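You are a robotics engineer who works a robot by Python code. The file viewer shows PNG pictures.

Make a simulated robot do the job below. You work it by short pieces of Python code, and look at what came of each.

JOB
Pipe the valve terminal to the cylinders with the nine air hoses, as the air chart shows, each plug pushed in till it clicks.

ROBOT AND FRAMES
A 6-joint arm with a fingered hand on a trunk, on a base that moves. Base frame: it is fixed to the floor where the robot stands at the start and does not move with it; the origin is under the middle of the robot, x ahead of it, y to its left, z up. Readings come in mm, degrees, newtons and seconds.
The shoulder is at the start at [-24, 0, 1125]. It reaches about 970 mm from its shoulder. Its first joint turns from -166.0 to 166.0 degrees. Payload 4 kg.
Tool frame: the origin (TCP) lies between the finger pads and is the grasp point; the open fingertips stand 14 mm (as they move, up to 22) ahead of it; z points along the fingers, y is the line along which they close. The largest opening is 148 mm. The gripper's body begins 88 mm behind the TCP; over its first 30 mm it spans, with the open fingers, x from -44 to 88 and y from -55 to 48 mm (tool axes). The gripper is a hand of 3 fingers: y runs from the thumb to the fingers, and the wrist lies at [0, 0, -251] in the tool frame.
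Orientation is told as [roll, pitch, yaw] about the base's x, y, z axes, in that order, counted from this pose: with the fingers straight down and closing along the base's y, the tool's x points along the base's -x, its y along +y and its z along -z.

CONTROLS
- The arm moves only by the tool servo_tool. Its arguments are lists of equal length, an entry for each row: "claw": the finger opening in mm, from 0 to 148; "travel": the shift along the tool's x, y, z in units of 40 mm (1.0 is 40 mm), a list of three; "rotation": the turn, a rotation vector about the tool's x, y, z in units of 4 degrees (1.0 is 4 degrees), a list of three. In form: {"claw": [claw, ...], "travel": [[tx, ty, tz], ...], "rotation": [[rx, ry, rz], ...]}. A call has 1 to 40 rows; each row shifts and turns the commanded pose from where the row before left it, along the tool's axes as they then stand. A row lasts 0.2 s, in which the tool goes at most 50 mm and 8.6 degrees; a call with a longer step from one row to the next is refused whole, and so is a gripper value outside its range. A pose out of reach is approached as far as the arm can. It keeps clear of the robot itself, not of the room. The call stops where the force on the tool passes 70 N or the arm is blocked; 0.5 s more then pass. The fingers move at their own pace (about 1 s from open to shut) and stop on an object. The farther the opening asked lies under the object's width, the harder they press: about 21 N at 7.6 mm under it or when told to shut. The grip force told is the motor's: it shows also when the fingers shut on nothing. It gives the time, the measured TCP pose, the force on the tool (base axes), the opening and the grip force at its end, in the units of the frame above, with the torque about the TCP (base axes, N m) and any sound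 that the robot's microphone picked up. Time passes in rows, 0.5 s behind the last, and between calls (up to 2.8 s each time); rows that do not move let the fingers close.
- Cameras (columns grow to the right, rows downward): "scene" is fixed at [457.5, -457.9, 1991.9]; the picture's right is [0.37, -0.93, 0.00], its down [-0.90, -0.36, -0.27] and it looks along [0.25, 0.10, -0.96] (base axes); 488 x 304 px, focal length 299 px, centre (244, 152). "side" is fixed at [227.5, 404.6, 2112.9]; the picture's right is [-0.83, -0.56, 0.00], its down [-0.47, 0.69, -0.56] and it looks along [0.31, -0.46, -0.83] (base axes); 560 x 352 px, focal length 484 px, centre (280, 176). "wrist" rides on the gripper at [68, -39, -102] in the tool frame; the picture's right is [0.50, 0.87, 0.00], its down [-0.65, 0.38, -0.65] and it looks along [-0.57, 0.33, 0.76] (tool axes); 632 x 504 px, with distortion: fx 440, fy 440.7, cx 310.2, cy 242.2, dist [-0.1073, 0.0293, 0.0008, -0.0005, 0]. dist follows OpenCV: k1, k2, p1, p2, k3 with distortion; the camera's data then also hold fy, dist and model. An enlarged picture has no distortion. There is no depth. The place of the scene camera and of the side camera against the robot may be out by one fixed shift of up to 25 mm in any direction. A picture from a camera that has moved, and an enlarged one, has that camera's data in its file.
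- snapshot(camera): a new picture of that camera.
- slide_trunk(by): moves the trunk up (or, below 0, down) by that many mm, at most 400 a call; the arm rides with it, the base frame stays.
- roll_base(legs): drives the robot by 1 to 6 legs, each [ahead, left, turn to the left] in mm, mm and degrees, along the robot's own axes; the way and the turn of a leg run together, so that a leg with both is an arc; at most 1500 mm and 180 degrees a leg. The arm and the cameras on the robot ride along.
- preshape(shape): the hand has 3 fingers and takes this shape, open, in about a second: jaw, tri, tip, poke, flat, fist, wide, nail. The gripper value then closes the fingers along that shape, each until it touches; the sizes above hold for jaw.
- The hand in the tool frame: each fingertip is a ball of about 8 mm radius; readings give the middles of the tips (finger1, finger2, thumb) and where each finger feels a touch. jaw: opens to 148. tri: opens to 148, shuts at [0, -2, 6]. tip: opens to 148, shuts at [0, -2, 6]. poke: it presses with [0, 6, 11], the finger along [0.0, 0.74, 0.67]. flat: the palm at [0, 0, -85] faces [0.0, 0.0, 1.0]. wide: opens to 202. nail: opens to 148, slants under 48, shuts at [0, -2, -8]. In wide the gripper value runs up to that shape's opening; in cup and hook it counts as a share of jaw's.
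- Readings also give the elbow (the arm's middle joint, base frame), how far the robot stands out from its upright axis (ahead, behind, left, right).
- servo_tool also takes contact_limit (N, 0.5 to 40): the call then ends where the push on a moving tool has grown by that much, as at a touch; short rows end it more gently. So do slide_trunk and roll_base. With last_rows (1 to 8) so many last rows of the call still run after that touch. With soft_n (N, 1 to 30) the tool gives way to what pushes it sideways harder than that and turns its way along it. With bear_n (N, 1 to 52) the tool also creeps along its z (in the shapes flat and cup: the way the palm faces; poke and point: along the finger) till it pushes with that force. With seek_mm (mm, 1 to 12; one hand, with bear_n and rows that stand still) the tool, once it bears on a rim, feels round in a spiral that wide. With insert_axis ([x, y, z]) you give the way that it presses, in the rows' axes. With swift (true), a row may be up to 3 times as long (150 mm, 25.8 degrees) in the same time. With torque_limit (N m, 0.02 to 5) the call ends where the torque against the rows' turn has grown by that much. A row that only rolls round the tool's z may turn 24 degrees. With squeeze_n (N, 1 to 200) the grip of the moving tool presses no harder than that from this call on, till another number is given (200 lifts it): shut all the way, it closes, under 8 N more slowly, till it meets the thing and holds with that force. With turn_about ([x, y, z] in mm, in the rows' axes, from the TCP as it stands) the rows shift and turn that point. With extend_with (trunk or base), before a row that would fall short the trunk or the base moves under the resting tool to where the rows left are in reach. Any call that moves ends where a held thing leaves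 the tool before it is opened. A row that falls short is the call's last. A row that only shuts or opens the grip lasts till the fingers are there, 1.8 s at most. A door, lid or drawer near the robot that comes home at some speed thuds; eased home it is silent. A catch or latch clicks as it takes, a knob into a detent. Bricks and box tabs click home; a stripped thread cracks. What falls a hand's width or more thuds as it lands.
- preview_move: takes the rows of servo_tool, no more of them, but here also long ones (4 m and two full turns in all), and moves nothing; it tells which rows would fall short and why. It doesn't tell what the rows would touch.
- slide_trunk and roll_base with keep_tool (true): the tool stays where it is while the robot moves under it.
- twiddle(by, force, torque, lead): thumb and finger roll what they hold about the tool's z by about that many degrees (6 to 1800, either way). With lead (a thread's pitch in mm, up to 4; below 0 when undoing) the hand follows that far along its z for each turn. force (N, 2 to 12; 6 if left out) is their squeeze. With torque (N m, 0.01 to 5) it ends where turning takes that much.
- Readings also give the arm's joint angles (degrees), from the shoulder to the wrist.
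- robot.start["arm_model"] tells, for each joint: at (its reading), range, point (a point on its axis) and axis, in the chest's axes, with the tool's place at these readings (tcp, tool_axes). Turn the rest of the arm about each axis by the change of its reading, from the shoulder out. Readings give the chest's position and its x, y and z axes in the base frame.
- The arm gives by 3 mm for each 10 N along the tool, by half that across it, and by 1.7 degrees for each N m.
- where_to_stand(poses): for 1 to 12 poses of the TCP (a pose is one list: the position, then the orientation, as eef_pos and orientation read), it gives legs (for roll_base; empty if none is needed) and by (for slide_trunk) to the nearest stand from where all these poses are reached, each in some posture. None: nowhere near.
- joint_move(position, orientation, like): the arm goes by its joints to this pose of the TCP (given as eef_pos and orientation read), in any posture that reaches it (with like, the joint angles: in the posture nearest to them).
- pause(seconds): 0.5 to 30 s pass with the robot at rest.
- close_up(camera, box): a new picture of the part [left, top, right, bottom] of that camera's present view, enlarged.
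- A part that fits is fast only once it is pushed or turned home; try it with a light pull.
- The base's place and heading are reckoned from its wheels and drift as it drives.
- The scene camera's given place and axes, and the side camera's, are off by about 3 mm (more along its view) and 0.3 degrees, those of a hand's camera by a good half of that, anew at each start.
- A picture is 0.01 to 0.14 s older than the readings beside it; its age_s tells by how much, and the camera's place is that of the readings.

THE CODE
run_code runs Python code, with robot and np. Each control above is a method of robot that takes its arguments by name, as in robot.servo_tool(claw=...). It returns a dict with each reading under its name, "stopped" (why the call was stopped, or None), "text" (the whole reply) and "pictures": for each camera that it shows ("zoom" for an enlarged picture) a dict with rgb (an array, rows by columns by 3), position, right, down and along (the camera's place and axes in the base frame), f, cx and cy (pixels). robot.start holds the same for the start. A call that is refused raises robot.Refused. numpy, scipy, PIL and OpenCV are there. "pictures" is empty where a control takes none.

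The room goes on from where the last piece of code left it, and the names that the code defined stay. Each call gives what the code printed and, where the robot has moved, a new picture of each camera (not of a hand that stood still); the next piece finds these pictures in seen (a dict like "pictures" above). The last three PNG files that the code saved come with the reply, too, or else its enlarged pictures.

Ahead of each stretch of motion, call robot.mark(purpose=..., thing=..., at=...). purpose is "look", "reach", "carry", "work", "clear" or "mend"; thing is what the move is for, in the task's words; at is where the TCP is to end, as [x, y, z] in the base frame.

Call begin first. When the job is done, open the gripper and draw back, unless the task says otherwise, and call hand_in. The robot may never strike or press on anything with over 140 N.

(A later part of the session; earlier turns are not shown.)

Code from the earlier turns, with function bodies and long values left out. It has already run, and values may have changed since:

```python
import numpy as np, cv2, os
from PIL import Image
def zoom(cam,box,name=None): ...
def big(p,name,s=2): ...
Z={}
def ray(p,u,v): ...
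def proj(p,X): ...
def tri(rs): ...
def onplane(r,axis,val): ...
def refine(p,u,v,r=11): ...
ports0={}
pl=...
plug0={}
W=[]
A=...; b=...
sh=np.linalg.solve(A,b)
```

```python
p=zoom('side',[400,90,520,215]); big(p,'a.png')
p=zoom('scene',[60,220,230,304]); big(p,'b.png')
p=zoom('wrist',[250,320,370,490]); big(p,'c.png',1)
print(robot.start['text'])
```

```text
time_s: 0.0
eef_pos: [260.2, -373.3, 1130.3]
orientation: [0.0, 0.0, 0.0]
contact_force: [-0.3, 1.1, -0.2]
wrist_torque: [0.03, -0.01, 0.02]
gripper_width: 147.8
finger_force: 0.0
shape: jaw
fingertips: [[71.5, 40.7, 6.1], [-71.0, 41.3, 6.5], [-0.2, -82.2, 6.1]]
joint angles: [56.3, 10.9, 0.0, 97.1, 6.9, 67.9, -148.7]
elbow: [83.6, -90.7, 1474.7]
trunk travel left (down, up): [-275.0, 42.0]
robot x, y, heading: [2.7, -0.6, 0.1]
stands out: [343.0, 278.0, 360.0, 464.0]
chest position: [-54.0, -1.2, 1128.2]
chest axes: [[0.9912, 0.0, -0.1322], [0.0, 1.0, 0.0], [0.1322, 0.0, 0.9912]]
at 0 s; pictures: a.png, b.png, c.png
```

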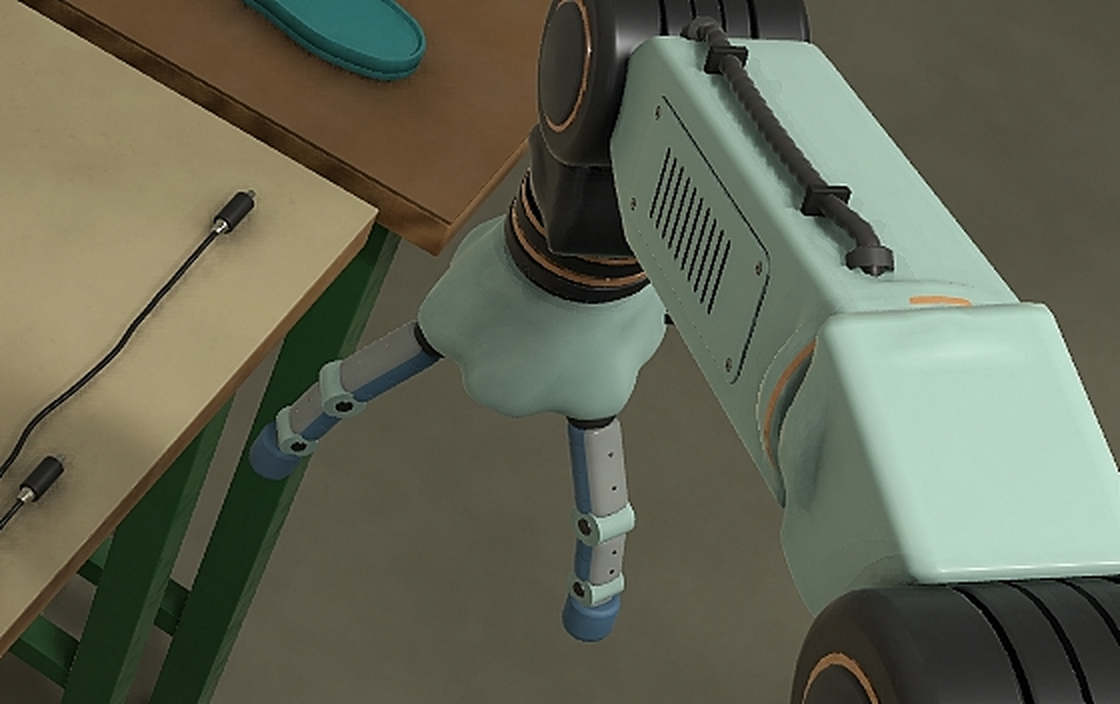

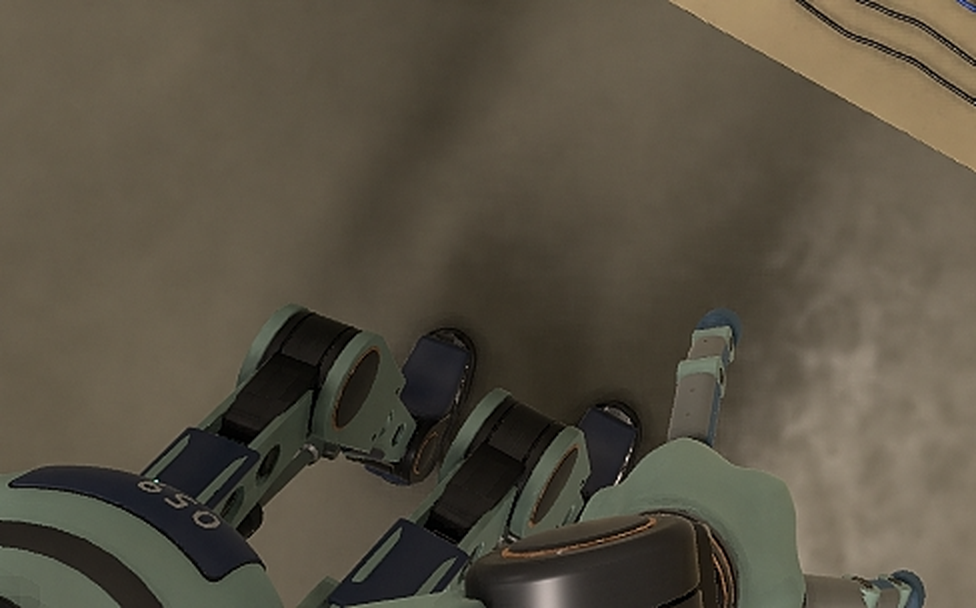

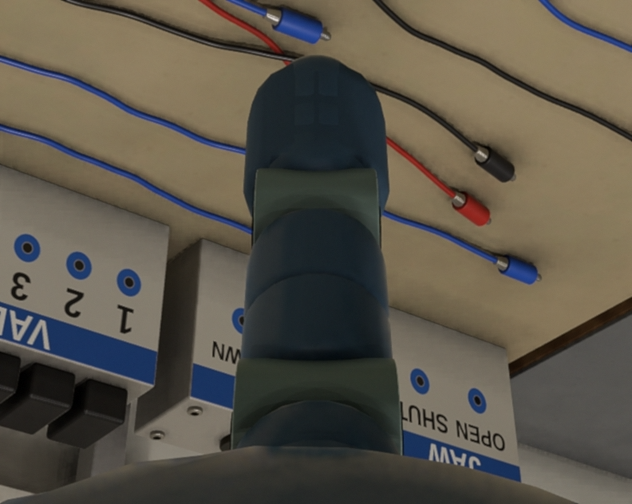

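```python
P=np.array([ports0[k]+sh for k in ports0])
c=np.polyfit(P[:,1],P[:,0],1);ang=-np.arctan(c[0]);print(np.degrees(ang))
U=np.array([np.cos(ang),np.sin(ang),0]);V=np.array([-np.sin(ang),np.cos(ang),0]);Zv=np.array([0,0,1.])
O=ports0['5']+sh;O[2]=0;O=O+U*np.mean((P-O)@U)
def toB(X): X=np.array(X,float)-O; return np.stack([X@U,X@V,X@Zv],-1)
def frB(b): b=np.array(b,float); return O+b[...,0:1]*U+b[...,1:2]*V+b[...,2:3]*Zv
for k in ports0: print(k,toB(ports0[k]+sh).round(1))
for k in plug0: print(k,toB(plug0[k]+sh).round(1))
def T2(a,b):
    X,e=tri([ray(Z[a[0]],a[1]/2,a[2]/2),ray(Z[b[0]],b[1]/2,b[2]/2)]);return toB(X+sh).round(1),np.round(e[0],1)
print('jaw top front L',T2(('s1',288,561),('c1',150,124)))
print('jaw top front R',T2(('s1',545,342),('c1',396,243)))
print('jaw top back R',T2(('s1',436,252),('c1',476,123)))
print('jaw bottom front R',T2(('s1',605,467),('c1',446,367)))
print('jaw knob',T2(('s1',347,374),('c1',299,95)))
print('term top front L',T2(('s2',281,541),('c2',123,128)))
print('term top front R',T2(('s2',884,27),('c2',793,457)))
print('term bottom R',T2(('s2',892,192),('c2',765,539)))
print('valve top front L',T2(('s2',275,471),('c2',153,94)))
print('air top front L',T2(('s3',719,177),('c3',639,419)))
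print('air knob',T2(('s3',720,47),('c3',776,381)))
S=robot.start['pictures']
for nm,(u,v) in {'FL':(90,148),'FR':(326,281),'BR':(371,176)}.items():
    print(nm,toB(onplane(ray(S['scene'],u,v),2,788)+sh).round(0))
for nm,a,b in [('chartTL',(197,1),(110,92)),('chartTR',(343,62),(244,3)),('chartBL',(202,54),(136,165))]:
    X,e=tri([ray(S['scene'],*a),ray(S['side'],*b)]);print(nm,toB(X+sh).round(0),e)
print('robot',toB([0,0,0]))
# plug dims from wrist zoom
zc=793.5
def wp(u,v): return onplane(ray(Z['w2'],u/2,v/2),2,zc)
for pts in [[(281,437),(334,475),(463,570),(508,595)],[(594,153),(648,183),(797,264),(848,293)],[(740,501),(788,528),(917,602),(962,626)]]:
    q=[wp(*a) for a in pts];print([np.linalg.norm(q[i+1]-q[i]).round(1) for i in range(3)])
D=np.linalg.norm(wp(397,519)-Z['w2']['position']);print('dia',np.hypot(358-309,447-500)/2/Z['w2']['f']*((wp(397,519)-Z['w2']['position'])@Z['w2']['along']))
```

```text
-6.553809709273397
JO [1.000e-01 4.479e+02 8.321e+02]
JS [3.000e-01 3.930e+02 8.321e+02]
LU [2.000e-01 2.926e+02 8.328e+02]
LD [1.000e-01 2.376e+02 8.331e+02]
1 [  0.  147.9 833.4]
2 [-2.000e-01  1.110e+02  8.342e+02]
3 [  0.   73.8 834. ]
4 [-5.000e-01  3.710e+01  8.351e+02]
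5 [-3.000e-01  0.000e+00  8.349e+02]
6 [  0.  -37.2 834.5]
7 [-1.00e-01 -7.40e+01  8.35e+02]
8 [-1.00e-01 -1.11e+02  8.35e+02]
P [ 1.000e-01 -1.481e+02  8.349e+02]
ST [-1.000e-01 -2.274e+02  8.358e+02]
SB [ 2.000e-01 -2.826e+02  8.353e+02]
RI [ 1.000e-01 -3.574e+02  8.360e+02]
DR [-1.000e-01 -4.119e+02  8.365e+02]
AO [ 3.000e-01 -5.046e+02  8.361e+02]
B1L [-27.3 285.5 793.9]
B2L [-106.3  399.7  792.7]
RL [-147.1  320.2  791. ]
K1L [-197.1  297.3  791.6]
B3L [-237.4  112.8  793.1]
K2L [-268.3  388.3  791.2]
B4L [-319.8  412.7  791.6]
K3L [-384.3  127.   792.6]
K4L [-409.7  370.9  791.8]
B1R [ -65.2 -346.6  796.5]
B2R [-105.2 -234.3  795. ]
B3R [-167.2 -514.   796.6]
K1R [-212.2 -325.5  795.3]
K2R [-254.2 -231.7  795.7]
RR [-317.7 -290.6  794.5]
B4R [-356.3 -221.6  793.9]
K3R [-383.  -507.1  793.4]
K4R [-407.6 -263.1  794.9]
jaw top front L (array([8.000e-01, 4.845e+02, 8.916e+02]), np.float64(0.9))
jaw top front R (array([  1.1, 354.8, 892.7]), np.float64(1.3))
jaw top back R (array([ 70.2, 356.3, 891.1]), np.float64(1.3))
jaw bottom front R (array([3.000e-01, 3.563e+02, 7.846e+02]), np.float64(0.7))
jaw knob (array([ 35.2, 420.2, 914.3]), np.float64(0.6))
term top front L (array([7.000e-01, 1.739e+02, 8.936e+02]), np.float64(1.3))
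term top front R (array([ 4.000e-01, -1.738e+02,  8.967e+02]), np.float64(1.6))
term bottom R (array([   1.9, -174.5,  784. ]), np.float64(1.1))
valve top front L (array([ 12.1, 161.4, 917.4]), np.float64(1.6))
air top front L (array([ 3.000e-01, -4.618e+02,  8.971e+02]), np.float64(1.1))
air knob (array([  34.8, -503.5,  926.2]), np.float64(0.8))
FL [-442.  503.  785.]
FR [-446. -580.  785.]
BR [   5. -579.  785.]
chartTL [ 107.  231. 1218.] [np.float64(3.275045371182703), np.float64(3.275045371182836)]
chartTR [ 115. -257. 1212.] [np.float64(7.740350307181839), np.float64(7.740350307181795)]
chartBL [ 94. 250. 935.] [np.float64(1.3667476278038202), np.float64(1.3667476278039228)]
robot [-935.92554411  168.98464164    0.        ]
[np.float64(9.9), np.float64(25.1), np.float64(8.2)]
[np.float64(8.8), np.float64(24.9), np.float64(8.9)]
[np.float64(8.9), np.float64(24.7), np.float64(8.7)]
dia 12.90633301099647
at 0 s; pictures: none, as the robot has not moved
```

```python
import time
from scipy.spatial.transform import Rotation as Ro
from scipy.optimize import least_squares, minimize
R0=np.diag([-1.,1,-1])
def ori2R(o): return Ro.from_euler('xyz',o,degrees=True).as_matrix()@R0
def R2ori(R): return Ro.from_matrix(R@R0).as_euler('xyz',degrees=True)
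AM=robot.start['arm_model']
at=np.array(AM['at']);JP=np.array(AM['point']);JA=np.array(AM['axis']);JR=np.array(AM['range'])
IDX=[0,1,3,4,5,6]
def fk(q,pts=False):
    R=np.eye(3);t=np.zeros(3);P=[]
    for i in IDX:
        P.append(R@JP[i]+t)
        Ri=Ro.from_rotvec(JA[i]/np.linalg.norm(JA[i])*np.radians(q[i]-at[i])).as_matrix()
        t=t+R@(JP[i]-Ri@JP[i]);R=R@Ri
    p=R@np.array(AM['tcp'])+t;RR=R@np.array(AM['tool_axes']).T
    return (p,RR,P) if pts else (p,RR)
def ik(p,R,q0,cp,cR):
    pc=cR.T@(p-cp);Rc=cR.T@R
    def f(x):
        q=np.zeros(7);q[IDX]=x;a,b=fk(q)
        return np.r_[a-pc,200*Ro.from_matrix(b@Rc.T).as_rotvec()]
    s=least_squares(f,np.array(q0,float)[IDX],method='lm');q=np.zeros(7);q[IDX]=s.x
    return q,np.linalg.norm(s.fun)
def toolR(a,th):
    a=np.array(a,float);a[2]=0;a/=np.linalg.norm(a);th=np.radians(th)
    z=a*np.sin(th)-Zv*np.cos(th);y=-a*np.cos(th)-Zv*np.sin(th)
    return np.stack([np.cross(y,z),y,z],1)
cR0=np.array(robot.start['chest axes']).T;cp0=np.array(robot.start['chest position'])
print(cR0@fk(at)[0]+cp0)
th=45
poses={}
for k in ['JO','LD','4','8','SB','AO']: poses[k]=(ports0[k]+sh-U*20,toolR(U,th))
for k in ['B2L','K4L','K3L','B3L','B1L']: poses[k]=(plug0[k]+sh,toolR(V,th))
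for k in ['B1R','B3R','K4R','K3R','B4R']: poses[k]=(plug0[k]+sh,toolR(-V,th))
L=[list(map(float,np.r_[poses[k][0],R2ori(poses[k][1])])) for k in ['JO','4','AO','B2L','K4L','K3L','B1R','B3R','K4R','K3R']]
print(robot.where_to_stand(poses=L)['text'])
Rh=Ro.from_euler('z',ang).as_matrix()
for ub in [-760,-700,-660]:
    bp=frB([ub,-28,0]);cp=bp+Rh@cp0;cR=Rh@cR0
    print('stand',ub,bp.round(0))
    for k,(p,R) in poses.items():
        s=np.sign(R[:,2]@V) if abs(R[:,2]@V)>.3 else 0
        best=None
        for q0 in ([0,40,0,100,-60*s,-45,90],[0,40,0,100,60*s,-45,90],[0,40,0,100,60*s,-45,-90],[0,40,0,100,-60*s,-45,-90]):
            q,e=ik(p,R,q0,cp,cR)
            if q[5]<0 and (best is None or e<best[1]-.01): best=(q,e)
        if best: print(' ',k,best[0].round(0),round(best[1],1))
        else: print(' ',k,'x',q.round(0),e)
```

```text
[ 260.85304 -374.4     1128.1743 ]
legs: [[300.0, -225.0, 0.0], [0.0, 0.0, -15.0]]
by: 0.0
stand -760 [ 152. -216.    0.]
  JO [-38.  88.   0.  12. 134. -38.  62.] 30.6
  LD [-24.  63.   0.  63. 102. -19.  92.] 0.0
  4 [ -6.  55.   0.  80.  35.  -9. 150.] 0.0
  8 [  8.  55.   0.  79. -42.  -9. 217.] 0.0
  SB [ 23.  62.   0.  65. -99. -18. 265.] 0.0
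  AO [  38.   88.    0.   12. -135.  -38.  299.] 29.4
  B2L [ -20.   89.    0.   12. -134.  -60.  271.] 10.1
  K4L [-30.  50.   0. 113. -71. -37. 193.] 0.0
  K3L [  3.  47.   0. 119. -99. -46. 188.] 0.0
  B3L [   4.   56.    0.   89. -117.  -53.  216.] 0.0
  B1L [ -11.   89.    0.   12. -133.  -61.  264.] 39.0
  B1R [ 11.  89.   0.  12. 133. -66.  95.] 15.3
  B3R [ 26.  77.   0.  38. 128. -49.  97.] 0.0
  K4R [  8.  46.   0. 123.  85. -44. 176.] 0.0
  K3R [ 36.  54.   0.  99.  77. -32. 152.] 0.0
  B4R [  2.  48.   0. 114.  98. -45. 166.] 0.0
stand -700 [ 212. -223.    0.]
  JO [-42.  82.   0.  24. 129. -42.  71.] 0.0
  LD [-26.  56.   0.  80.  76. -21. 121.] 0.0
  4 [ -7.  49.   0.  95.  19. -17. 166.] 0.0
  8 [  9.  49.   0.  95. -23. -17. 197.] 0.0
  SB [ 25.  55.   0.  81. -73. -21. 236.] 0.0
  AO [  42.   81.    0.   26. -128.  -42.  288.] 0.0
  B2L [ -22.   72.    0.   50. -123.  -48.  253.] 0.0
  K4L [-34.  48.   0. 122. -57. -40. 181.] 0.0
  K3L [  3.  46.   0. 130. -90. -45. 175.] 0.0
  B3L [   4.   51.    0.  102. -111.  -50.  205.] 0.0
  B1L [ -11.   89.    0.   12. -134.  -69.  264.] 1.6
  B1R [ 12.  73.   0.  47. 126. -57. 111.] 0.0
  B3R [ 28.  66.   0.  63. 116. -40. 113.] 0.0
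  K4R [ 10.  45.   0. 133.  74. -45. 189.] 0.0
  K3R [ 40.  51.   0. 109.  62. -33. 166.] 0.0
  B4R [  2.  46.   0. 125.  89. -45. 178.] 0.0
stand -660 [ 252. -227.    0.]
  JO [-44.  72.   0.  47. 116. -38.  89.] 0.0
  LD [-28.  52.   0.  89.  66. -24. 134.] 0.0
  4 [ -8.  46.   0. 104.  16. -23. 170.] 0.0
  8 [  9.  46.   0. 103. -19. -23. 192.] 0.0
  SB [ 27.  51.   0.  91. -63. -24. 223.] 0.0
  AO [  44.   71.    0.   47. -115.  -37.  271.] 0.0
  B2L [ -23.   66.    0.   65. -116.  -43.  243.] 0.0
  K4L [-37.  48.   0. 128. -49. -42. 174.] 0.0
  K3L [  4.  46.   0. 137. -84. -46. 166.] 0.0
  B3L [   4.   49.    0.  110. -106.  -48.  198.] 0.0
  B1L [ -12.   72.    0.   48. -126.  -56.  248.] 0.0
  B1R [ 12.  65.   0.  64. 120. -51. 120.] 0.0
  B3R [ 30.  62.   0.  74. 107. -36. 122.] 0.0
  K4R [ 11.  46.   0. 140.  67. -47. 198.] 0.0
  K3R [ 43.  50.   0. 115.  52. -35. 174.] 0.0
  B4R [  3.  45.   0. 132.  82. -45. 187.] 0.0
at 0 s; pictures: scene, wrist, side
```

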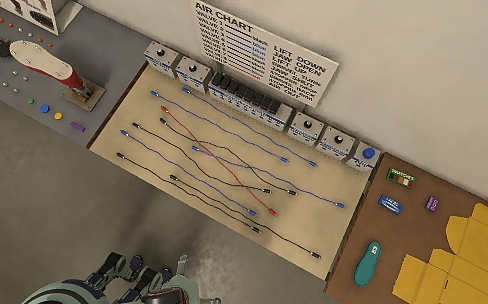

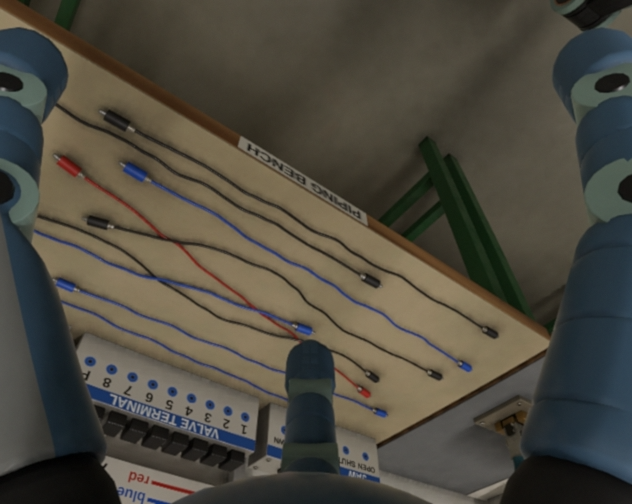

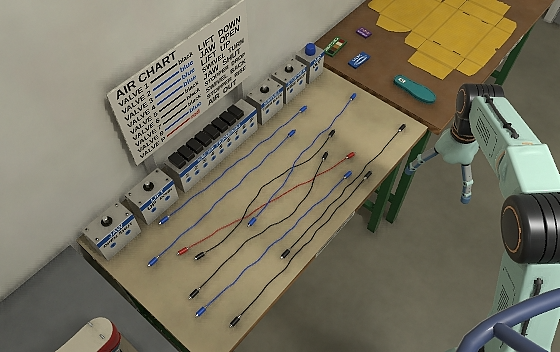

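```python
PL,PR,PINL,FERL=25.,6.5,9.5,8.5
def zoom_at(cam,X,mag=6,base=None):
    p=base or robot.start['pictures'][cam]
    u,v=proj(p,X)[0];h,w=p['rgb'].shape[:2];bw,bh=w/mag,h/mag
    l=float(np.clip(u-bw/2,0,w-bw));t=float(np.clip(v-bh/2,0,h-bh))
    return zoom(cam,[l,t,l+bw,t+bh])
def score_img(rgb,col):
    im=rgb.astype(np.float32);r,g,b=im[...,0],im[...,1],im[...,2];s=r+g+b+1
    if col=='B': x=((b-r)/s-0.03)/0.12
    elif col=='R': x=((r-g)/s-0.2)/0.12
    else:
        bg=np.percentile(s,70);x=(0.6-s/bg)/0.15
        x=np.where(np.abs((b-r)/s)>0.25,-1,x)
    return np.clip(x,-1,1)
def cylpts(c,a,L=PL,r=PR,n=20):
    e1=np.cross(a,Zv);e1/=np.linalg.norm(e1);e2=np.cross(a,e1);t=np.linspace(0,2*np.pi,n,endpoint=False)
    ring=r*(np.outer(np.cos(t),e1)+np.outer(np.sin(t),e2))
    return np.r_[c+a*L/2+ring,c-a*L/2+ring]
def cylscore(p,sc,c,a,L=PL,r=PR):
    uv=proj(p,cylpts(c,a,L,r))-0.5
    x0,y0=np.floor(uv.min(0)).astype(int)-2;x1,y1=np.ceil(uv.max(0)).astype(int)+3
    x0=max(x0,0);y0=max(y0,0);x1=min(x1,sc.shape[1]);y1=min(y1,sc.shape[0])
    if x1<=x0 or y1<=y0: return 0
    h=cv2.convexHull(uv.astype(np.float32))[:,0].astype(float)
    yy,xx=np.mgrid[y0:y1,x0:x1];d=np.full(xx.shape,1e9);cen=h.mean(0)
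    for i in range(len(h)):
        e=h[(i+1)%len(h)]-h[i];l=np.hypot(*e)
        if l<1e-3: continue
        n=np.array([-e[1],e[0]])/l
        if n@(cen-h[i])<0:n=-n
        d=np.minimum(d,(xx-h[i,0])*n[0]+(yy-h[i,1])*n[1])
    m=np.clip(d+.5,0,1)
    return (m*sc[y0:y1,x0:x1]).sum()/cv2.contourArea(h.astype(np.float32))**0*1.0
def dirv(yaw,pit=0):
    y,p=np.radians([yaw,pit]);return np.array([np.cos(y)*np.cos(p),np.sin(y)*np.cos(p),np.sin(p)])
def fit_flat(p,col,c0,yaw0,z):
    sc=score_img(p['rgb'],col)
    f=lambda x:-cylscore(p,sc,np.array([x[0],x[1],z]),dirv(x[2]))
    best=None
    for dy in (-20,0,20):
        x0=np.array([c0[0],c0[1],yaw0+dy])
        s=minimize(f,x0,method='Nelder-Mead',options=dict(initial_simplex=np.r_[[x0],x0+np.diag([3,3,10])],xatol=.03,fatol=.03))
        if best is None or s.fun<best.fun:best=s
    return best.x,-best.fun
def draw_plug(im,p,c,a,s=1,col=(0,255,0),off=(0,0)):
    uv=(proj(p,cylpts(c,a))-off)*s
    cv2.polylines(im,[(cv2.convexHull(uv.astype(np.float32))*16-8).astype(np.int32)],True,col,1,cv2.LINE_AA,4)
    for q in (proj(p,[c+a*(PL/2+PINL),c-a*(PL/2+FERL)])-off)*s: cv2.circle(im,tuple((q*16-8).astype(int)),24,(255,255,0),-1,cv2.LINE_AA,4)
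def crop(p,X,half=40,s=2):
    u,v=proj(p,X)[0];x0,y0=int(u-half),int(v-half)
    im=np.array(Image.fromarray(p['rgb']).crop((x0,y0,x0+2*half,y0+2*half)).resize((2*half*s,2*half*s),Image.LANCZOS))
    return im,(x0,y0)
plugfit={};tiles=[];PZ={}
for k,X in plug0.items():
    res=[]
    for cam in ('scene','side'):
        p=zoom_at(cam,X);PZ[k,cam]=p
        x,sv=fit_flat(p,k[0],X,83 if k[-1]=='L' else -97,X[2]);res.append((p,x))
        im,off=crop(p,X,48,1);draw_plug(im,p,np.r_[x[:2],X[2]],dirv(x[2]),1,off=off);tiles.append(im)
    rs=[ray(p,*proj(p,np.r_[x[:2],X[2]])[0]) for p,x in res]
    Xc,e=tri(rs);plugfit[k]=(Xc,np.mean([x[2] for p,x in res]),rs)
    print(k,toB(Xc+sh).round(1),[round(x[2]-np.degrees(ang),1) for p,x in res],np.round(e[0],1))
Image.fromarray(np.vstack([np.hstack(tiles[i*9:(i+1)*9]) for i in range(4)])).save('a.png')
```

```text
B1L [-27.3 285.4 792.4] [np.float64(86.5), np.float64(86.6)] 1.1
B2L [-106.1  399.6  791.3] [np.float64(90.1), np.float64(91.4)] 1.1
RL [-147.9  319.7  791.3] [np.float64(75.2), np.float64(76.4)] 1.3
K1L [-195.1  296.8  788.3] [np.float64(90.8), np.float64(78.4)] 2.1
B3L [-237.4  112.5  793. ] [np.float64(94.7), np.float64(95.5)] 1.4
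K2L [-267.   388.3  788.6] [np.float64(100.5), np.float64(90.8)] 1.9
B4L [-319.8  411.9  791.1] [np.float64(86.6), np.float64(87.4)] 1.5
K3L [-384.   126.5  790.3] [np.float64(90.5), np.float64(91.5)] 1.7
K4L [-408.6  370.5  788.7] [np.float64(99.5), np.float64(90.6)] 2.3
B1R [ -65.4 -347.7  794.2] [np.float64(-92.8), np.float64(-94.1)] 1.2
B2R [-105.7 -234.8  793.9] [np.float64(-89.4), np.float64(-87.8)] 1.3
B3R [-166.4 -515.5  793.8] [np.float64(-83.4), np.float64(-83.0)] 1.3
K1R [-211.1 -326.   792.5] [np.float64(-80.2), np.float64(-81.7)] 1.6
K2R [-253.9 -232.3  793.8] [np.float64(-74.1), np.float64(-75.0)] 1.6
RR [-317.5 -291.4  793. ] [np.float64(-102.9), np.float64(-103.2)] 1.6
B4R [-357.3 -221.4  793.8] [np.float64(-93.7), np.float64(-93.6)] 1.7
K3R [-382.2 -509.8  790.5] [np.float64(-83.0), np.float64(-89.4)] 2.2
K4R [-406.9 -264.3  792.3] [np.float64(-86.2), np.float64(-90.0)] 2.2
at 0 s; pictures: a.png
```

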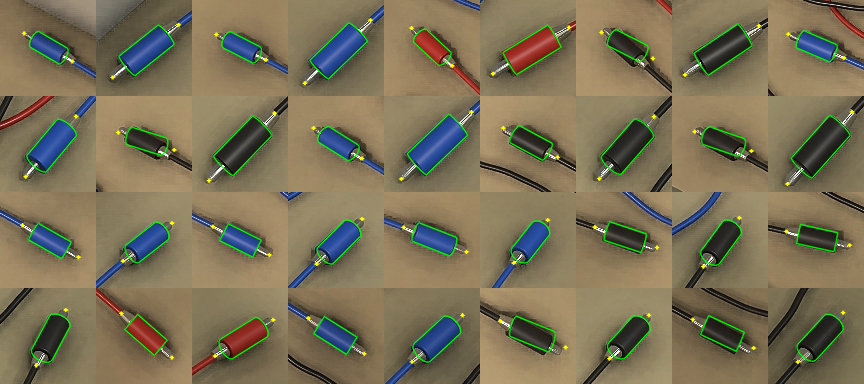

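```python
bp=frB([-668,-28,0]);turn=np.degrees(ang)-0.1
d=bp[:2]-np.array([2.7,-0.6]);h=np.radians(turn/2+0.1)
leg=np.array([[np.cos(h),np.sin(h)],[-np.sin(h),np.cos(h)]])@d
print(leg,turn)
robot.mark(purpose='reach',thing='air hoses on the bench',at=[460.,-626.,1130.])
r=robot.roll_base(legs=[[float(leg[0]),float(leg[1]),float(turn)]])
print(r['text']);last=r
```

```text
[ 253.31293519 -211.75406884] -6.653809709273396
time_s: 2.8
eef_pos: [443.1, -618.2, 1127.9]
orientation: [0.0, 0.0, -6.9]
contact_force: [0.1, -0.2, 0.1]
wrist_torque: [-0.05, 0.03, -0.01]
gripper_width: 147.8
finger_force: 0.0
shape: jaw
fingertips: [[71.5, 40.7, 6.1], [-71.0, 41.3, 6.5], [-0.2, -82.2, 6.1]]
joint angles: [56.3, 10.9, 0.0, 97.1, 6.9, 67.9, -148.7]
elbow: [302.7, -312.5, 1472.0]
trunk travel left (down, up): [-275.0, 42.0]
robot x, y, heading: [231.3, -219.3, -6.7]
stands out: [344.0, 278.0, 360.0, 464.0]
chest position: [175.7, -208.4, 1129.4]
chest axes: [[0.984, -0.1191, -0.1326], [0.1202, 0.9928, 0.0002], [0.1316, -0.0161, 0.9912]]
at 3 s; pictures: scene, wrist, side
```

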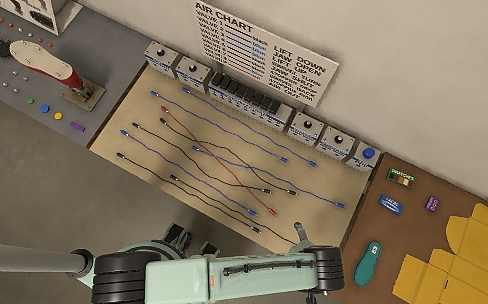

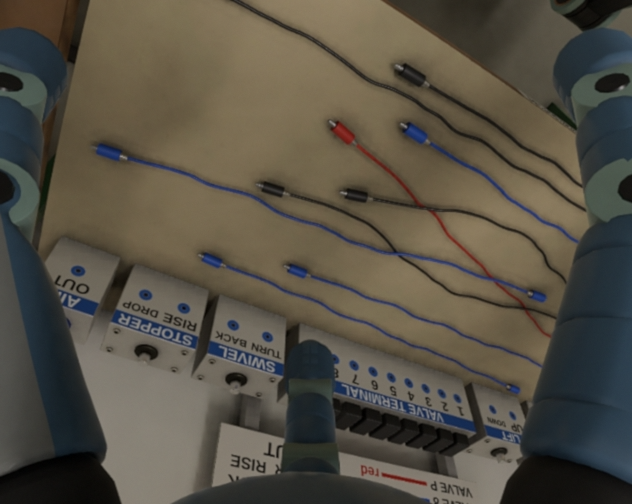

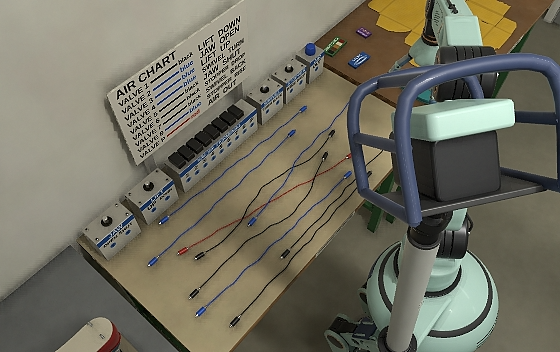

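```python
PV0={k:toB(ports0[k]+sh)[1] for k in ports0};PK=list(PV0)
def ring_pts(p,X,n=None):
    t=np.linspace(0,2*np.pi,32,endpoint=False)
    return proj(p,X+9*(np.outer(np.cos(t),V)+np.outer(np.sin(t),Zv)))
def det_port(p,X,tol=14):
    rp=ring_pts(p,X);A=cv2.contourArea(rp.astype(np.float32));c=proj(p,X)[0]
    im=p['rgb'].astype(np.float32);s=im.sum(2)+1
    m=((im[...,2]-im[...,0])/s>0.13)&(im[...,2]>45)
    n,lab,st,ce=cv2.connectedComponentsWithStats(m.astype(np.uint8))
    mmpx=np.linalg.norm(X-p['position'])/p['f'];best=None
    for i in range(1,n):
        dd=np.hypot(*(ce[i]+.5-c))*mmpx
        if dd>tol or st[i,4]<.4*A or st[i,4]>1.5*A: continue
        x,y,w,h=st[i,:4]
        if x==0 or y==0 or x+w>=m.shape[1] or y+h>=m.shape[0]: continue
        cs,_=cv2.findContours((lab==i).astype(np.uint8),cv2.RETR_EXTERNAL,cv2.CHAIN_APPROX_NONE)
        cn=max(cs,key=len)[:,0]
        if len(cn)<12: continue
        (ex,ey),(a,b),an=cv2.fitEllipse(cn)
        t=np.radians(an);q=(cn-[ex,ey])@np.array([[np.cos(t),-np.sin(t)],[np.sin(t),np.cos(t)]])
        err=np.std((np.hypot(q[:,0]/a*2,q[:,1]/b*2)-1))*np.sqrt(a*b)/2
        ar=np.pi*(a+1)*(b+1)/4/A
        if err*mmpx<.4 and (best is None or dd<best[0]): best=(dd,ex+.5,ey+.5,ar,err*mmpx)
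    return best
def inview(p,X,m=8):
    d=np.array(X)-p['position']
    if d@p['along']<30 or abs(d@p['right'])/(d@p['along'])>.85 or abs(d@p['down'])/(d@p['along'])>.7: return False
    u,v=proj(p,X)[0];h,w=p['rgb'].shape[:2];return m<u<w-m and m<v<h-m
OBS=[]  # (cam, key, pose dict, normalised x,y, sigma)
def nrm(p,u,v): return np.array([(u-p['cx'])/p['f'],(v-p['cy'])/p.get('fy',p['f'])])
def camR(p):
    R=np.stack([p['right'],p['down'],p['along']],1);u_,s_,v_=np.linalg.svd(R);return u_@v_
for cam in ('scene','side'):
    for k in PK:
        p=zoom_at(cam,ports0[k]);b=det_port(p,ports0[k],5)
        if b: OBS.append((cam,k,(p['position'],camR(p)),nrm(p,b[1],b[2]),0))
        else: print('miss',cam,k)
w=seen['wrist']
for k in PK:
    X=ports0[k]+sh
    if inview(w,X):
        p=zoom_at('wrist',X,5,w);b=det_port(p,X,17)
        print(k,None if b is None else np.round(b,2))
        if b: OBS.append(('wrist',k,(p['position'],camR(p)),nrm(p,b[1],b[2]),1))
for k in ['B1R','B2R','B3R','RR','B4R','B3L']:
    X=plugfit[k][0]+sh;p=zoom_at('wrist',X,4,w);x,sv=fit_flat(p,k[0],X,plugfit[k][1],793)
    print(k,(x[:2]-X[:2]).round(1),round(x[2]-plugfit[k][1],1))
    OBS.append(('wrist',k,(p['position'],camR(p)),nrm(p,*proj(p,np.r_[x[:2],793])[0]),1))
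for k in plugfit:
    if k[0]=='K':continue
    for cam,(o,d) in zip(('scene','side'),plugfit[k][2]):
        p=PZ[k,cam];OBS.append((cam,k,(p['position'],camR(p)),nrm(p,*proj(p,o+1000*d)[0]),0))
big(p,'a.png',1)
```

```text
JO None
JS None
LU [5.4400e+00 3.1813e+02 2.4379e+02 9.6000e-01 1.4000e-01]
LD [4.7300e+00 3.1768e+02 2.4321e+02 9.6000e-01 1.3000e-01]
1 [4.1200e+00 3.1774e+02 2.4312e+02 9.7000e-01 1.3000e-01]
2 [3.7400e+00 3.1714e+02 2.4162e+02 9.8000e-01 1.2000e-01]
3 [3.7200e+00 3.1823e+02 2.4213e+02 9.8000e-01 1.1000e-01]
4 [3.4200e+00 3.1691e+02 2.4028e+02 9.8000e-01 1.1000e-01]
5 [3.3800e+00 3.1797e+02 2.4105e+02 9.7000e-01 1.0000e-01]
6 [3.5200e+00 3.2002e+02 2.4215e+02 9.8000e-01 1.0000e-01]
7 [3.4000e+00 3.2090e+02 2.4184e+02 9.7000e-01 9.0000e-02]
8 None
P None
ST [3.6500e+00 3.2839e+02 2.4149e+02 9.6000e-01 8.0000e-02]
SB [3.8900e+00 3.3217e+02 2.4271e+02 9.6000e-01 8.0000e-02]
RI [4.5100e+00 3.3578e+02 2.4209e+02 9.6000e-01 9.0000e-02]
DR [4.7900e+00 3.3753e+02 2.4093e+02 9.5000e-01 8.0000e-02]
AO [6.2500e+00 3.4384e+02 2.4547e+02 9.5000e-01 9.0000e-02]
B1R [-2.1  3.1] 0.1
B2R [-2.2  1.6] -1.0
B3R [-0.8  4. ] 0.2
RR [-0.3  0.2] 0.1
B4R [-0.1 -0.9] 0.6
B3L [-3. -2.] 0.1
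at 3 s; pictures: a.png
```

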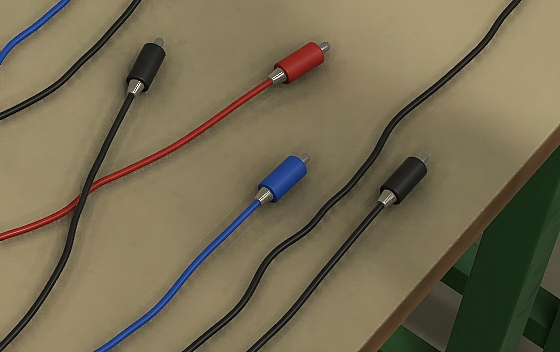

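```python
for k in PK:
    X=ports0[k]+sh
    if inview(Z['w1'],X):
        b=det_port(Z['w1'],X,8)
        if b: OBS.append(('wrist0',k,(Z['w1']['position'],camR(Z['w1'])),nrm(Z['w1'],b[1],b[2]),0))
for k in ['RR','B4R']:
    X=plugfit[k][0]+sh;p=Z['w2'];x,sv=fit_flat(p,k[0],X,plugfit[k][1],793)
    OBS.append(('wrist0',k,(p['position'],camR(p)),nrm(p,*proj(p,np.r_[x[:2],793])[0]),0))
PLK=[k for k in plugfit if k[0]!='K']
O0=O.copy();ang0=ang
PLB0={k:toB(plugfit[k][0]+sh) for k in plugfit}
def unpack(x):
    return dict(B=x[0:4],zt=x[4],pv=x[5:23],he=x[23:29],scene=x[29:35],side=x[35:41],w0=x[41:44],pl=x[44:44+2*len(PLK)].reshape(-1,2),tilt=x[-2:])
def bench(c):
    a=ang0+np.radians(c['B'][3]);Rb=Ro.from_euler('z',a).as_matrix();return O0+np.r_[c['B'][:2],0],Rb
def corr(c,cam,pos,R):
    if cam.startswith('wrist'):
        h=c['he'];pos=pos+R@h[:3];R=R@Ro.from_rotvec(np.radians(h[3:])).as_matrix()
        if cam=='wrist0':
            Rz=Ro.from_euler('z',c['w0'][2],degrees=True).as_matrix();pos=Rz@pos+np.r_[c['w0'][:2],0];R=Rz@R
    else:
        h=c[cam];pos=pos+h[:3];R=R@Ro.from_rotvec(np.radians(h[3:])).as_matrix()
    return pos,R
def resid(x,verbose=False):
    c=unpack(x);Ob,Rb=bench(c);out=[];grp={}
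    for cam,k,(pos,R),n,g in OBS:
        if k in PV0: b=np.array([0,PV0[k]+c['pv'][PK.index(k)],834.5+c['B'][2]]);sg=.25
        else: b=np.r_[PLB0[k][:2]+c['pl'][PLK.index(k)],793+c['zt']];sg=.5
        X=Ob+Rb@b;pos,R=corr(c,cam,pos,R);q=R.T@(X-pos)
        e=(q[:2]/q[2]-n)*q[2]
        if cam=='wrist': sg=np.hypot(sg,.3)
        out+=list(e/sg);grp.setdefault((cam,g),[]).append(e)
    if verbose:
        for g,e in grp.items(): e=np.array(e);print(g,len(e),e.mean(0).round(2),e.std(0).round(2))
    out+=list(c['pv']/1.0)+list(c['he'][:3]/1.8)+list(c['he'][3:]/.2)+list((c['scene'][:3]-sh)/15)+list((c['side'][:3]-sh)/15)+list((c['scene'][:3]-c['side'][:3])/6)+list(c['scene'][3:]/.5)+list(c['side'][3:]/.5)+list(c['w0']/[8,8,.6])+list(c['tilt'])
    return np.array(out)
xcal=np.zeros(44+2*len(PLK)+2);xcal[29:32]=sh;xcal[35:38]=sh
def calibrate(v=True):
    global xcal,C,O,U,V,ports,ZA,ang
    s=least_squares(resid,xcal,loss='soft_l1',f_scale=2);xcal=s.x;C=unpack(xcal)
    O,Rb=bench(C);U,V=Rb[:,0],Rb[:,1];ang=np.arctan2(U[1],U[0]);ZA=793+C['zt']
    ports={k:O+V*(PV0[k]+C['pv'][i])+Zv*(834.5+C['B'][2]) for i,k in enumerate(PK)}
    sd=np.sqrt(np.diag(np.linalg.inv(s.jac.T@s.jac)))
    if v:
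        resid(xcal,True);np.set_printoptions(suppress=True,precision=2,linewidth=160)
        print('B',C['B'],'sd',sd[:5],'ZA',ZA,'\nhe',C['he'],sd[23:29],'\nscene',C['scene'],'side',C['side'],'w0',C['w0'],'\npv',np.array([toB(ports[k])[1] for k in PK]))
def fix(p,cam):
    q=dict(p);pos,R=corr(C,cam,np.array(p['position'],float),camR(p));q['position']=pos;q['right'],q['down'],q['along']=R.T;return q
calibrate()
```

```text
('scene', 0) 28 [0.   0.06] [0.09 0.12]
('side', 0) 28 [-0.04 -0.01] [0.11 0.09]
('wrist', 1) 20 [-0.    0.02] [0.13 0.09]
('wrist0', 0) 13 [-0.01  0.01] [0.04 0.07]
B [-2.57  2.49 -7.33  0.39] sd [2.15 2.4  2.01 0.17 2.01] ZA 785.7949561746119 
he [-0.01  0.23 -0.12  0.43  0.01  0.05] [1.77 1.78 1.78 0.06 0.11 0.13] 
scene [-18.94   3.63  -9.46   0.07  -0.06  -0.28] side [-15.74   3.96 -13.21   0.03  -0.04  -0.21] w0 [-4.12  3.33 -0.01] 
pv [ 447.49  392.48  292.57  237.65  148.16  111.15   74.13   37.18    0.17  -36.87  -73.87 -110.92 -147.91 -227.41 -282.47 -357.5  -412.45 -504.97]
at 3 s; pictures: none, as the robot has not moved
```

```python
from scipy.interpolate import CubicSpline, PchipInterpolator
from scipy.spatial.transform import RotationSpline, Slerp
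def pose(r=None):
    r=r or last;return np.array(r['eef_pos'],float),ori2R(r['orientation'])
def sample_path(wps,vmax=38,wmax=6.5,start=None,nmin=3):
    p0,R0_=start or pose();P=[p0]+[w[0] for w in wps];Rs=[R0_]+[w[1] for w in wps]
    d=[max(np.linalg.norm(P[i+1]-P[i])/vmax,np.degrees(Ro.from_matrix(Rs[i+1]@Rs[i].T).magnitude())/wmax,.05) for i in range(len(wps))]
    t=np.r_[0,np.cumsum(d)];ps=PchipInterpolator(t,np.array(P))
    rv=np.array([Ro.from_matrix(R@Rs[len(Rs)//2].T).as_rotvec() for R in Rs]);rs=PchipInterpolator(t,rv)
    tt=np.linspace(0,t[-1],600);pp_=ps(tt);rr=Ro.from_rotvec(rs(tt))
    ds=np.maximum(np.linalg.norm(np.diff(pp_,axis=0),axis=1)/vmax,np.degrees((rr[1:]*rr[:-1].inv()).magnitude())/wmax)+1e-9
    s=np.r_[0,np.cumsum(ds)];n=max(int(np.ceil(s[-1]+2)),nmin)
    wgt=np.minimum(1,np.minimum(np.arange(n)+.5,n-np.arange(n)-.5)/2.2);ss=np.cumsum(wgt)/wgt.sum()*s[-1]
    ti=np.interp(ss,s,tt)
    return [(ps(x),Ro.from_rotvec(rs(x)).as_matrix()@Rs[len(Rs)//2]) for x in ti],ti/t[-1]
def rows_of(path,claws,start=None):
    p,R=start or pose();tr=[];ro=[]
    for q,Rq in path:
        tr.append(list(map(float,R.T@(q-p)/40)));ro.append(list(map(float,np.degrees(Ro.from_matrix(R.T@Rq).as_rotvec())/4)));p,R=q,Rq
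    if np.isscalar(claws):claws=[claws]*len(path)
    return dict(claw=[float(c) for c in claws],travel=tr,rotation=ro)
def joints_along(path,q0=None):
    q=np.array(q0 if q0 is not None else last['joint angles'],float);cp=np.array(last['chest position']);cR=np.array(last['chest axes']).T;out=[]
    for p,R in path:
        q,e=ik(p,R,q,cp,cR);out.append(np.r_[q[IDX],e])
    return np.array(out)
def brief(r):
    p,R=pose(r);print('t',r['time_s'],'stopped',r['stopped'],'B',toB(p).round(1),'F',np.round(toB(O+np.array(r['contact_force'])),1),'w',r['gripper_width'],'ff',r['finger_force'],'q',r['joint angles'],'tips',r['fingertips'],{k:v for k,v in r.items() if k not in robot.start})
def servo(rows,**kw):
    global last
    r=robot.servo_tool(**rows,**kw);last=r;brief(r);return r
def bdir(yaw,pit=0): return dirv(yaw+np.degrees(ang),pit)
def plugB(k): return np.r_[PLB0[k][:2]+C['pl'][PLK.index(k)],ZA]
TH=48
X=frB(plugB('B1R'));a=bdir(-89);R=toolR(a,TH)
pinch=X-a*7+Zv*1.5;tcp=pinch-R@np.array([0,8.4,10])
hover=tcp+Zv*55
path,fr=sample_path([(hover+Zv*90-U*70,R),(hover,R)])
print(len(path));print(joints_along(path).round(0))
claws=np.interp(fr,[0,.75],[148,32]);rows=rows_of(path,claws)
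print(robot.preview_move(**rows)['text'])
```

```text
15
[[  55.   11.   98.    6.   66. -147.    0.]
 [  51.   10.  100.    3.   61. -142.    0.]
 [  45.    9.  103.   -4.   54. -133.    0.]
 [  39.   10.  105.  -13.   48. -121.    0.]
 [  33.   12.  106.  -25.   44. -107.    0.]
 [  27.   16.  106.  -38.   42.  -91.    0.]
 [  23.   20.  104.  -49.   43.  -78.    0.]
 [  19.   26.  101.  -57.   45.  -68.    0.]
 [  16.   32.   97.  -62.   48.  -62.    0.]
 [  14.   38.   91.  -64.   50.  -59.    0.]
 [  13.   44.   84.  -63.   51.  -59.    0.]
 [  12.   50.   77.  -62.   53.  -60.    0.]
 [  12.   56.   69.  -61.   54.  -62.    0.]
 [  11.   61.   63.  -60.   55.  -63.    0.]
 [  11.   62.   61.  -60.   55.  -64.    0.]]
every row is in reach
fingertips at the last pose, as now bent (base frame): [[738.0, -571.0, 823.0], [879.0, -584.0, 823.0], [801.0, -660.0, 914.0]]
at 3 s; pictures: scene, wrist, side
```

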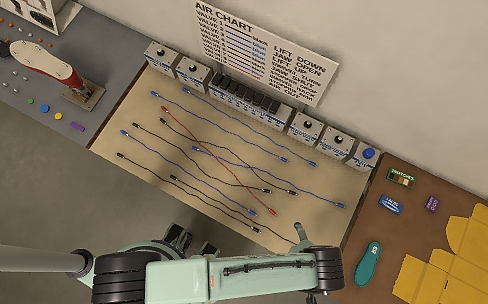

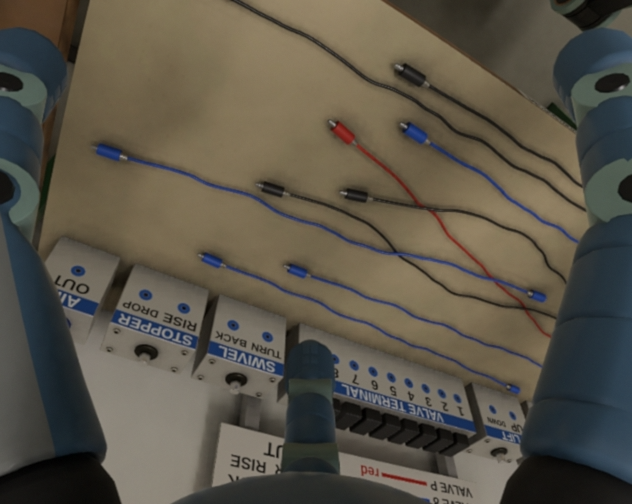

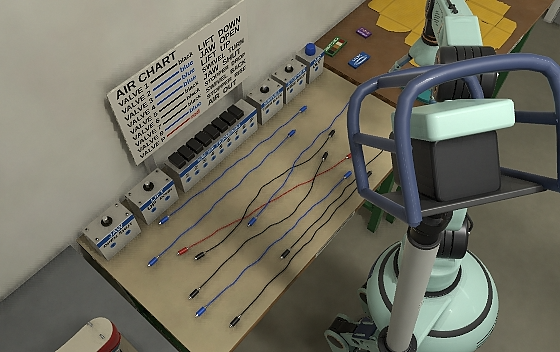

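```python
claws=np.interp(fr,[0,.6],[148,32]);rows=rows_of(path,claws)
robot.mark(purpose='reach',thing='right plug of the rear blue hose',at=hover.tolist())
r=servo(rows);print(toB(hover));print(r['text'])
```

```text
t 6.2 stopped None B [ -66.5 -335.1  855.1] F [ 0.8 -0.1 -0.9] w 32.4 ff 0.1 q [11.0, 62.0, 0.0, 61.8, -60.0, 55.0, -63.0] tips [[20.1, 12.9, 5.4], [-21.2, 11.8, 6.5], [0.1, -23.9, 5.6]] {"joints allow a turn about the tool's z of": [230.0, -110.0]}
[ -65.85 -338.8   855.23]
time_s: 6.2
eef_pos: [805.8, -598.2, 855.1]
orientation: [-48.1, -0.2, -5.4]
contact_force: [0.8, -0.2, -0.9]
wrist_torque: [-0.07, 0.02, 0.0]
gripper_width: 32.4
finger_force: 0.1
shape: jaw
fingertips: [[20.1, 12.9, 5.4], [-21.2, 11.8, 6.5], [0.1, -23.9, 5.6]]
joint angles: [11.0, 62.0, 0.0, 61.8, -60.0, 55.0, -63.0]
elbow: [554.8, -320.6, 1219.0]
joints allow a turn about the tool's z of: [230.0, -110.0]
trunk travel left (down, up): [-275.0, 42.0]
robot x, y, heading: [231.5, -219.5, -6.7]
stands out: [677.0, 278.0, 360.0, 343.0]
chest position: [175.5, -208.5, 1129.3]
chest axes: [[0.984, -0.1191, -0.1322], [0.1202, 0.9927, 0.0001], [0.1312, -0.016, 0.9912]]
at 6 s; pictures: scene, wrist, side
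```

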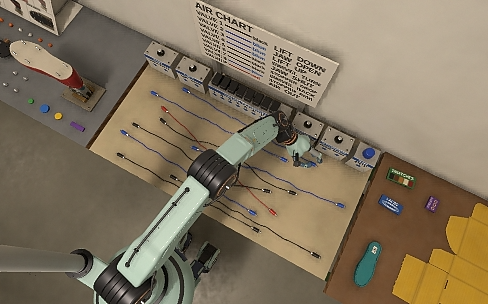

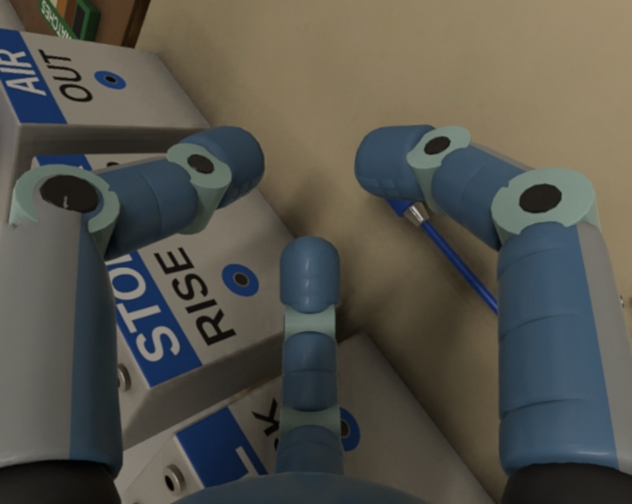

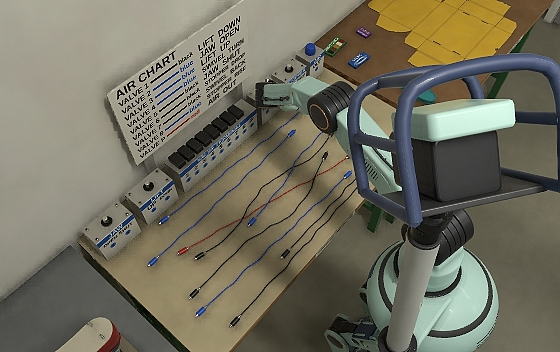

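```python
def wrist_obs(g,keys=None,tol=8,verbose=True):
    w=robot.snapshot(camera='wrist')['pictures']['wrist'];wf=fix(w,'wrist');n=0
    for k in keys or PK:
        X=ports[k]
        if inview(wf,X,15):
            dist=np.linalg.norm(X-wf['position']);mag=float(np.clip(dist/90,1.5,5))
            p=zoom_at('wrist',X,mag,wf);pf=fix(p,'wrist');b=det_port(pf,X,tol)
            if b and .85<b[3]<1.15:
                Xm=frB(onplane((toB(ray(pf,b[1],b[2])[0]),toB(O+ray(pf,b[1],b[2])[1])),0,0))
                if verbose:print(k,'d',round(dist),'err',round(b[0],2),'area',round(b[3],2),(toB(Xm)-toB(X)).round(1))
                OBS.append(('wrist',k,(p['position'],camR(p)),nrm(p,b[1],b[2]),g));n+=1
    return wf
wf=wrist_obs(2)
calibrate()
p,R=pose();wf=fix(seen['wrist'],'wrist')
def toT(X): p,R=pose();return (np.array(X)-p)@R
print('cam',toT(wf['position']),toT(seen['wrist']['position']))
e=np.array([np.cos(np.pi/6),.5,0]);t=np.array([.5,-np.cos(np.pi/6),0])
for uv in [(540,198),(437,145)]:
    o,d=ray(wf,*uv);o=toT(o);d=d@R;s=(8.5-o@t)/(d@t);X=o+s*d;print('joint r,z',X@e,X[2])
im=wf['rgb'].copy()
for tp in last['fingertips']:
    X=p+R@np.array(tp);u,v=proj(wf,X)[0];cv2.circle(im,(int(u),int(v)),int(8*440/np.linalg.norm(X-wf['position'])),(0,255,0),1)
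draw_plug(im,wf,frB(plugB('B1R')),bdir(-93.4));Image.fromarray(im).save('a.png')
big(zoom('scene',[265,100,345,180]),'b.png')
```

```text
RI d 198 err 3.59 area 1.02 [0.  0.5 4.4]
AO d 286 err 4.2 area 1.01 [-0.   2.   4.3]
('scene', 0) 28 [-0.    0.07] [0.09 0.14]
('side', 0) 28 [-0.05 -0.  ] [0.12 0.09]
('wrist', 1) 20 [-0.02  0.05] [0.13 0.09]
('wrist0', 0) 13 [-0.01  0.02] [0.05 0.11]
('wrist', 2) 2 [ 0.18 -0.16] [0.22 0.23]
B [-1.96  6.74 -5.57  0.45] sd [2.33 1.13 1.03 0.14 1.08] ZA 787.3810845152925 
he [ 3.24  2.6  -0.12  0.39  0.02 -0.  ] [1.56 1.68 1.46 0.06 0.09 0.11] 
scene [-19.38   6.91  -7.65   0.12  -0.07  -0.35] side [-17.28   7.28 -10.76   0.03  -0.12  -0.26] w0 [-4.3   2.98 -0.  ] 
pv [ 447.78  392.73  292.71  237.76  148.24  111.21   74.16   37.19    0.16  -36.9   -73.92 -110.99 -148.01 -227.51 -282.59 -357.69 -412.61 -505.12]
cam [  67.69  -36.13 -103.7 ] [  67.69  -39.88 -101.9 ]
joint r,z 54.073573455214856 -42.36791385421929
joint r,z 42.0265661387144 -12.418054064280156
at 6 s; pictures: a.png, b.png
```

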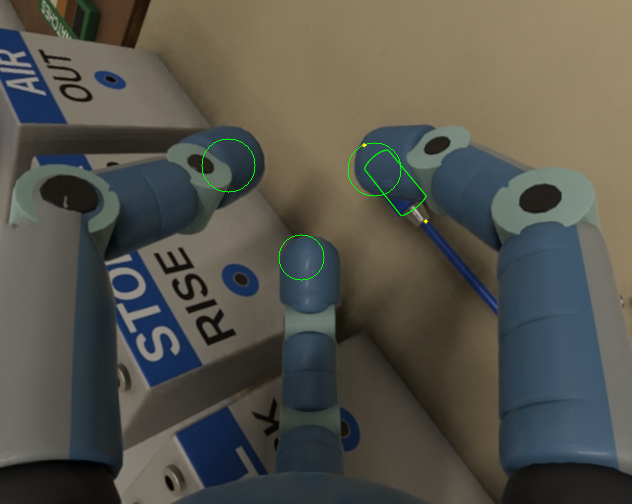

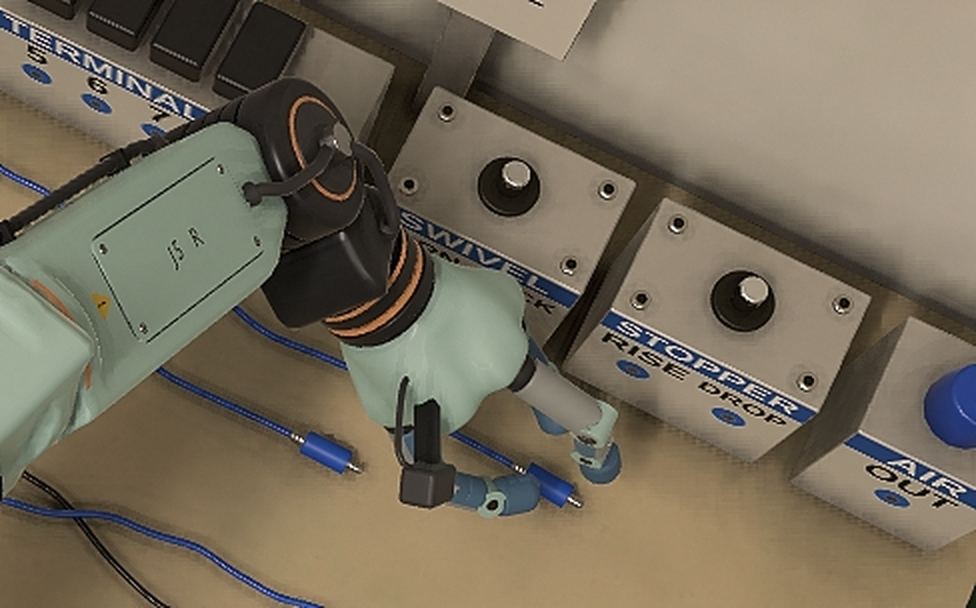

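```python
v1=[o for o in OBS if o[0]=='wrist' and o[4]==1][0][2];v0=(robot.start['pictures']['wrist']['position'],camR(robot.start['pictures']['wrist']));v2=(seen['wrist']['position'],camR(seen['wrist']))
for (cp_,cR_),ep,eo in [(v0,[260.2,-373.3,1130.3],[0,0,0]),(v1,[443.1,-618.2,1127.9],[0,0,-6.9]),(v2,last['eef_pos'],last['orientation'])]:
    R=ori2R(eo);print(cp_,R.T@(cp_-ep));print(np.round(R.T@cR_*1000).T.ravel())
w=robot.snapshot(camera='wrist');print(w['pictures']['wrist']['position'],w['text'])
print(cR0@fk(at)[0]+cp0)
cR=np.array(last['chest axes']).T;pf,Rf=fk(np.array(last['joint angles']));print(cR@pf+last['chest position'],R2ori(cR@Rf),last['eef_pos'],last['orientation'])
```

```text
[ 194.4 -411.2 1232.3] [  65.8  -37.9 -102. ]
[ 501.  866.   -0. -654.  378. -655. -567.  328.  756.]
[ 372.  -647.9 1231.3] [  67.02  -38.03 -103.4 ]
[ 500.  866.   -1. -655.  378. -654. -566.  328.  756.]
[ 742.7 -542.8  952.6] [  67.69  -39.88 -101.9 ]
[ 501.  866.   -0. -654.  378. -655. -567.  328.  756.]
[ 742.7 -542.8  952.6] taken
[ 260.85 -374.4  1128.17]
[ 804.67 -598.57  854.36] [-48.08  -0.05  -5.35] [805.8, -598.2, 855.1] [-48.1, -0.2, -5.4]
at 6 s; pictures: none, as the robot has not moved
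```

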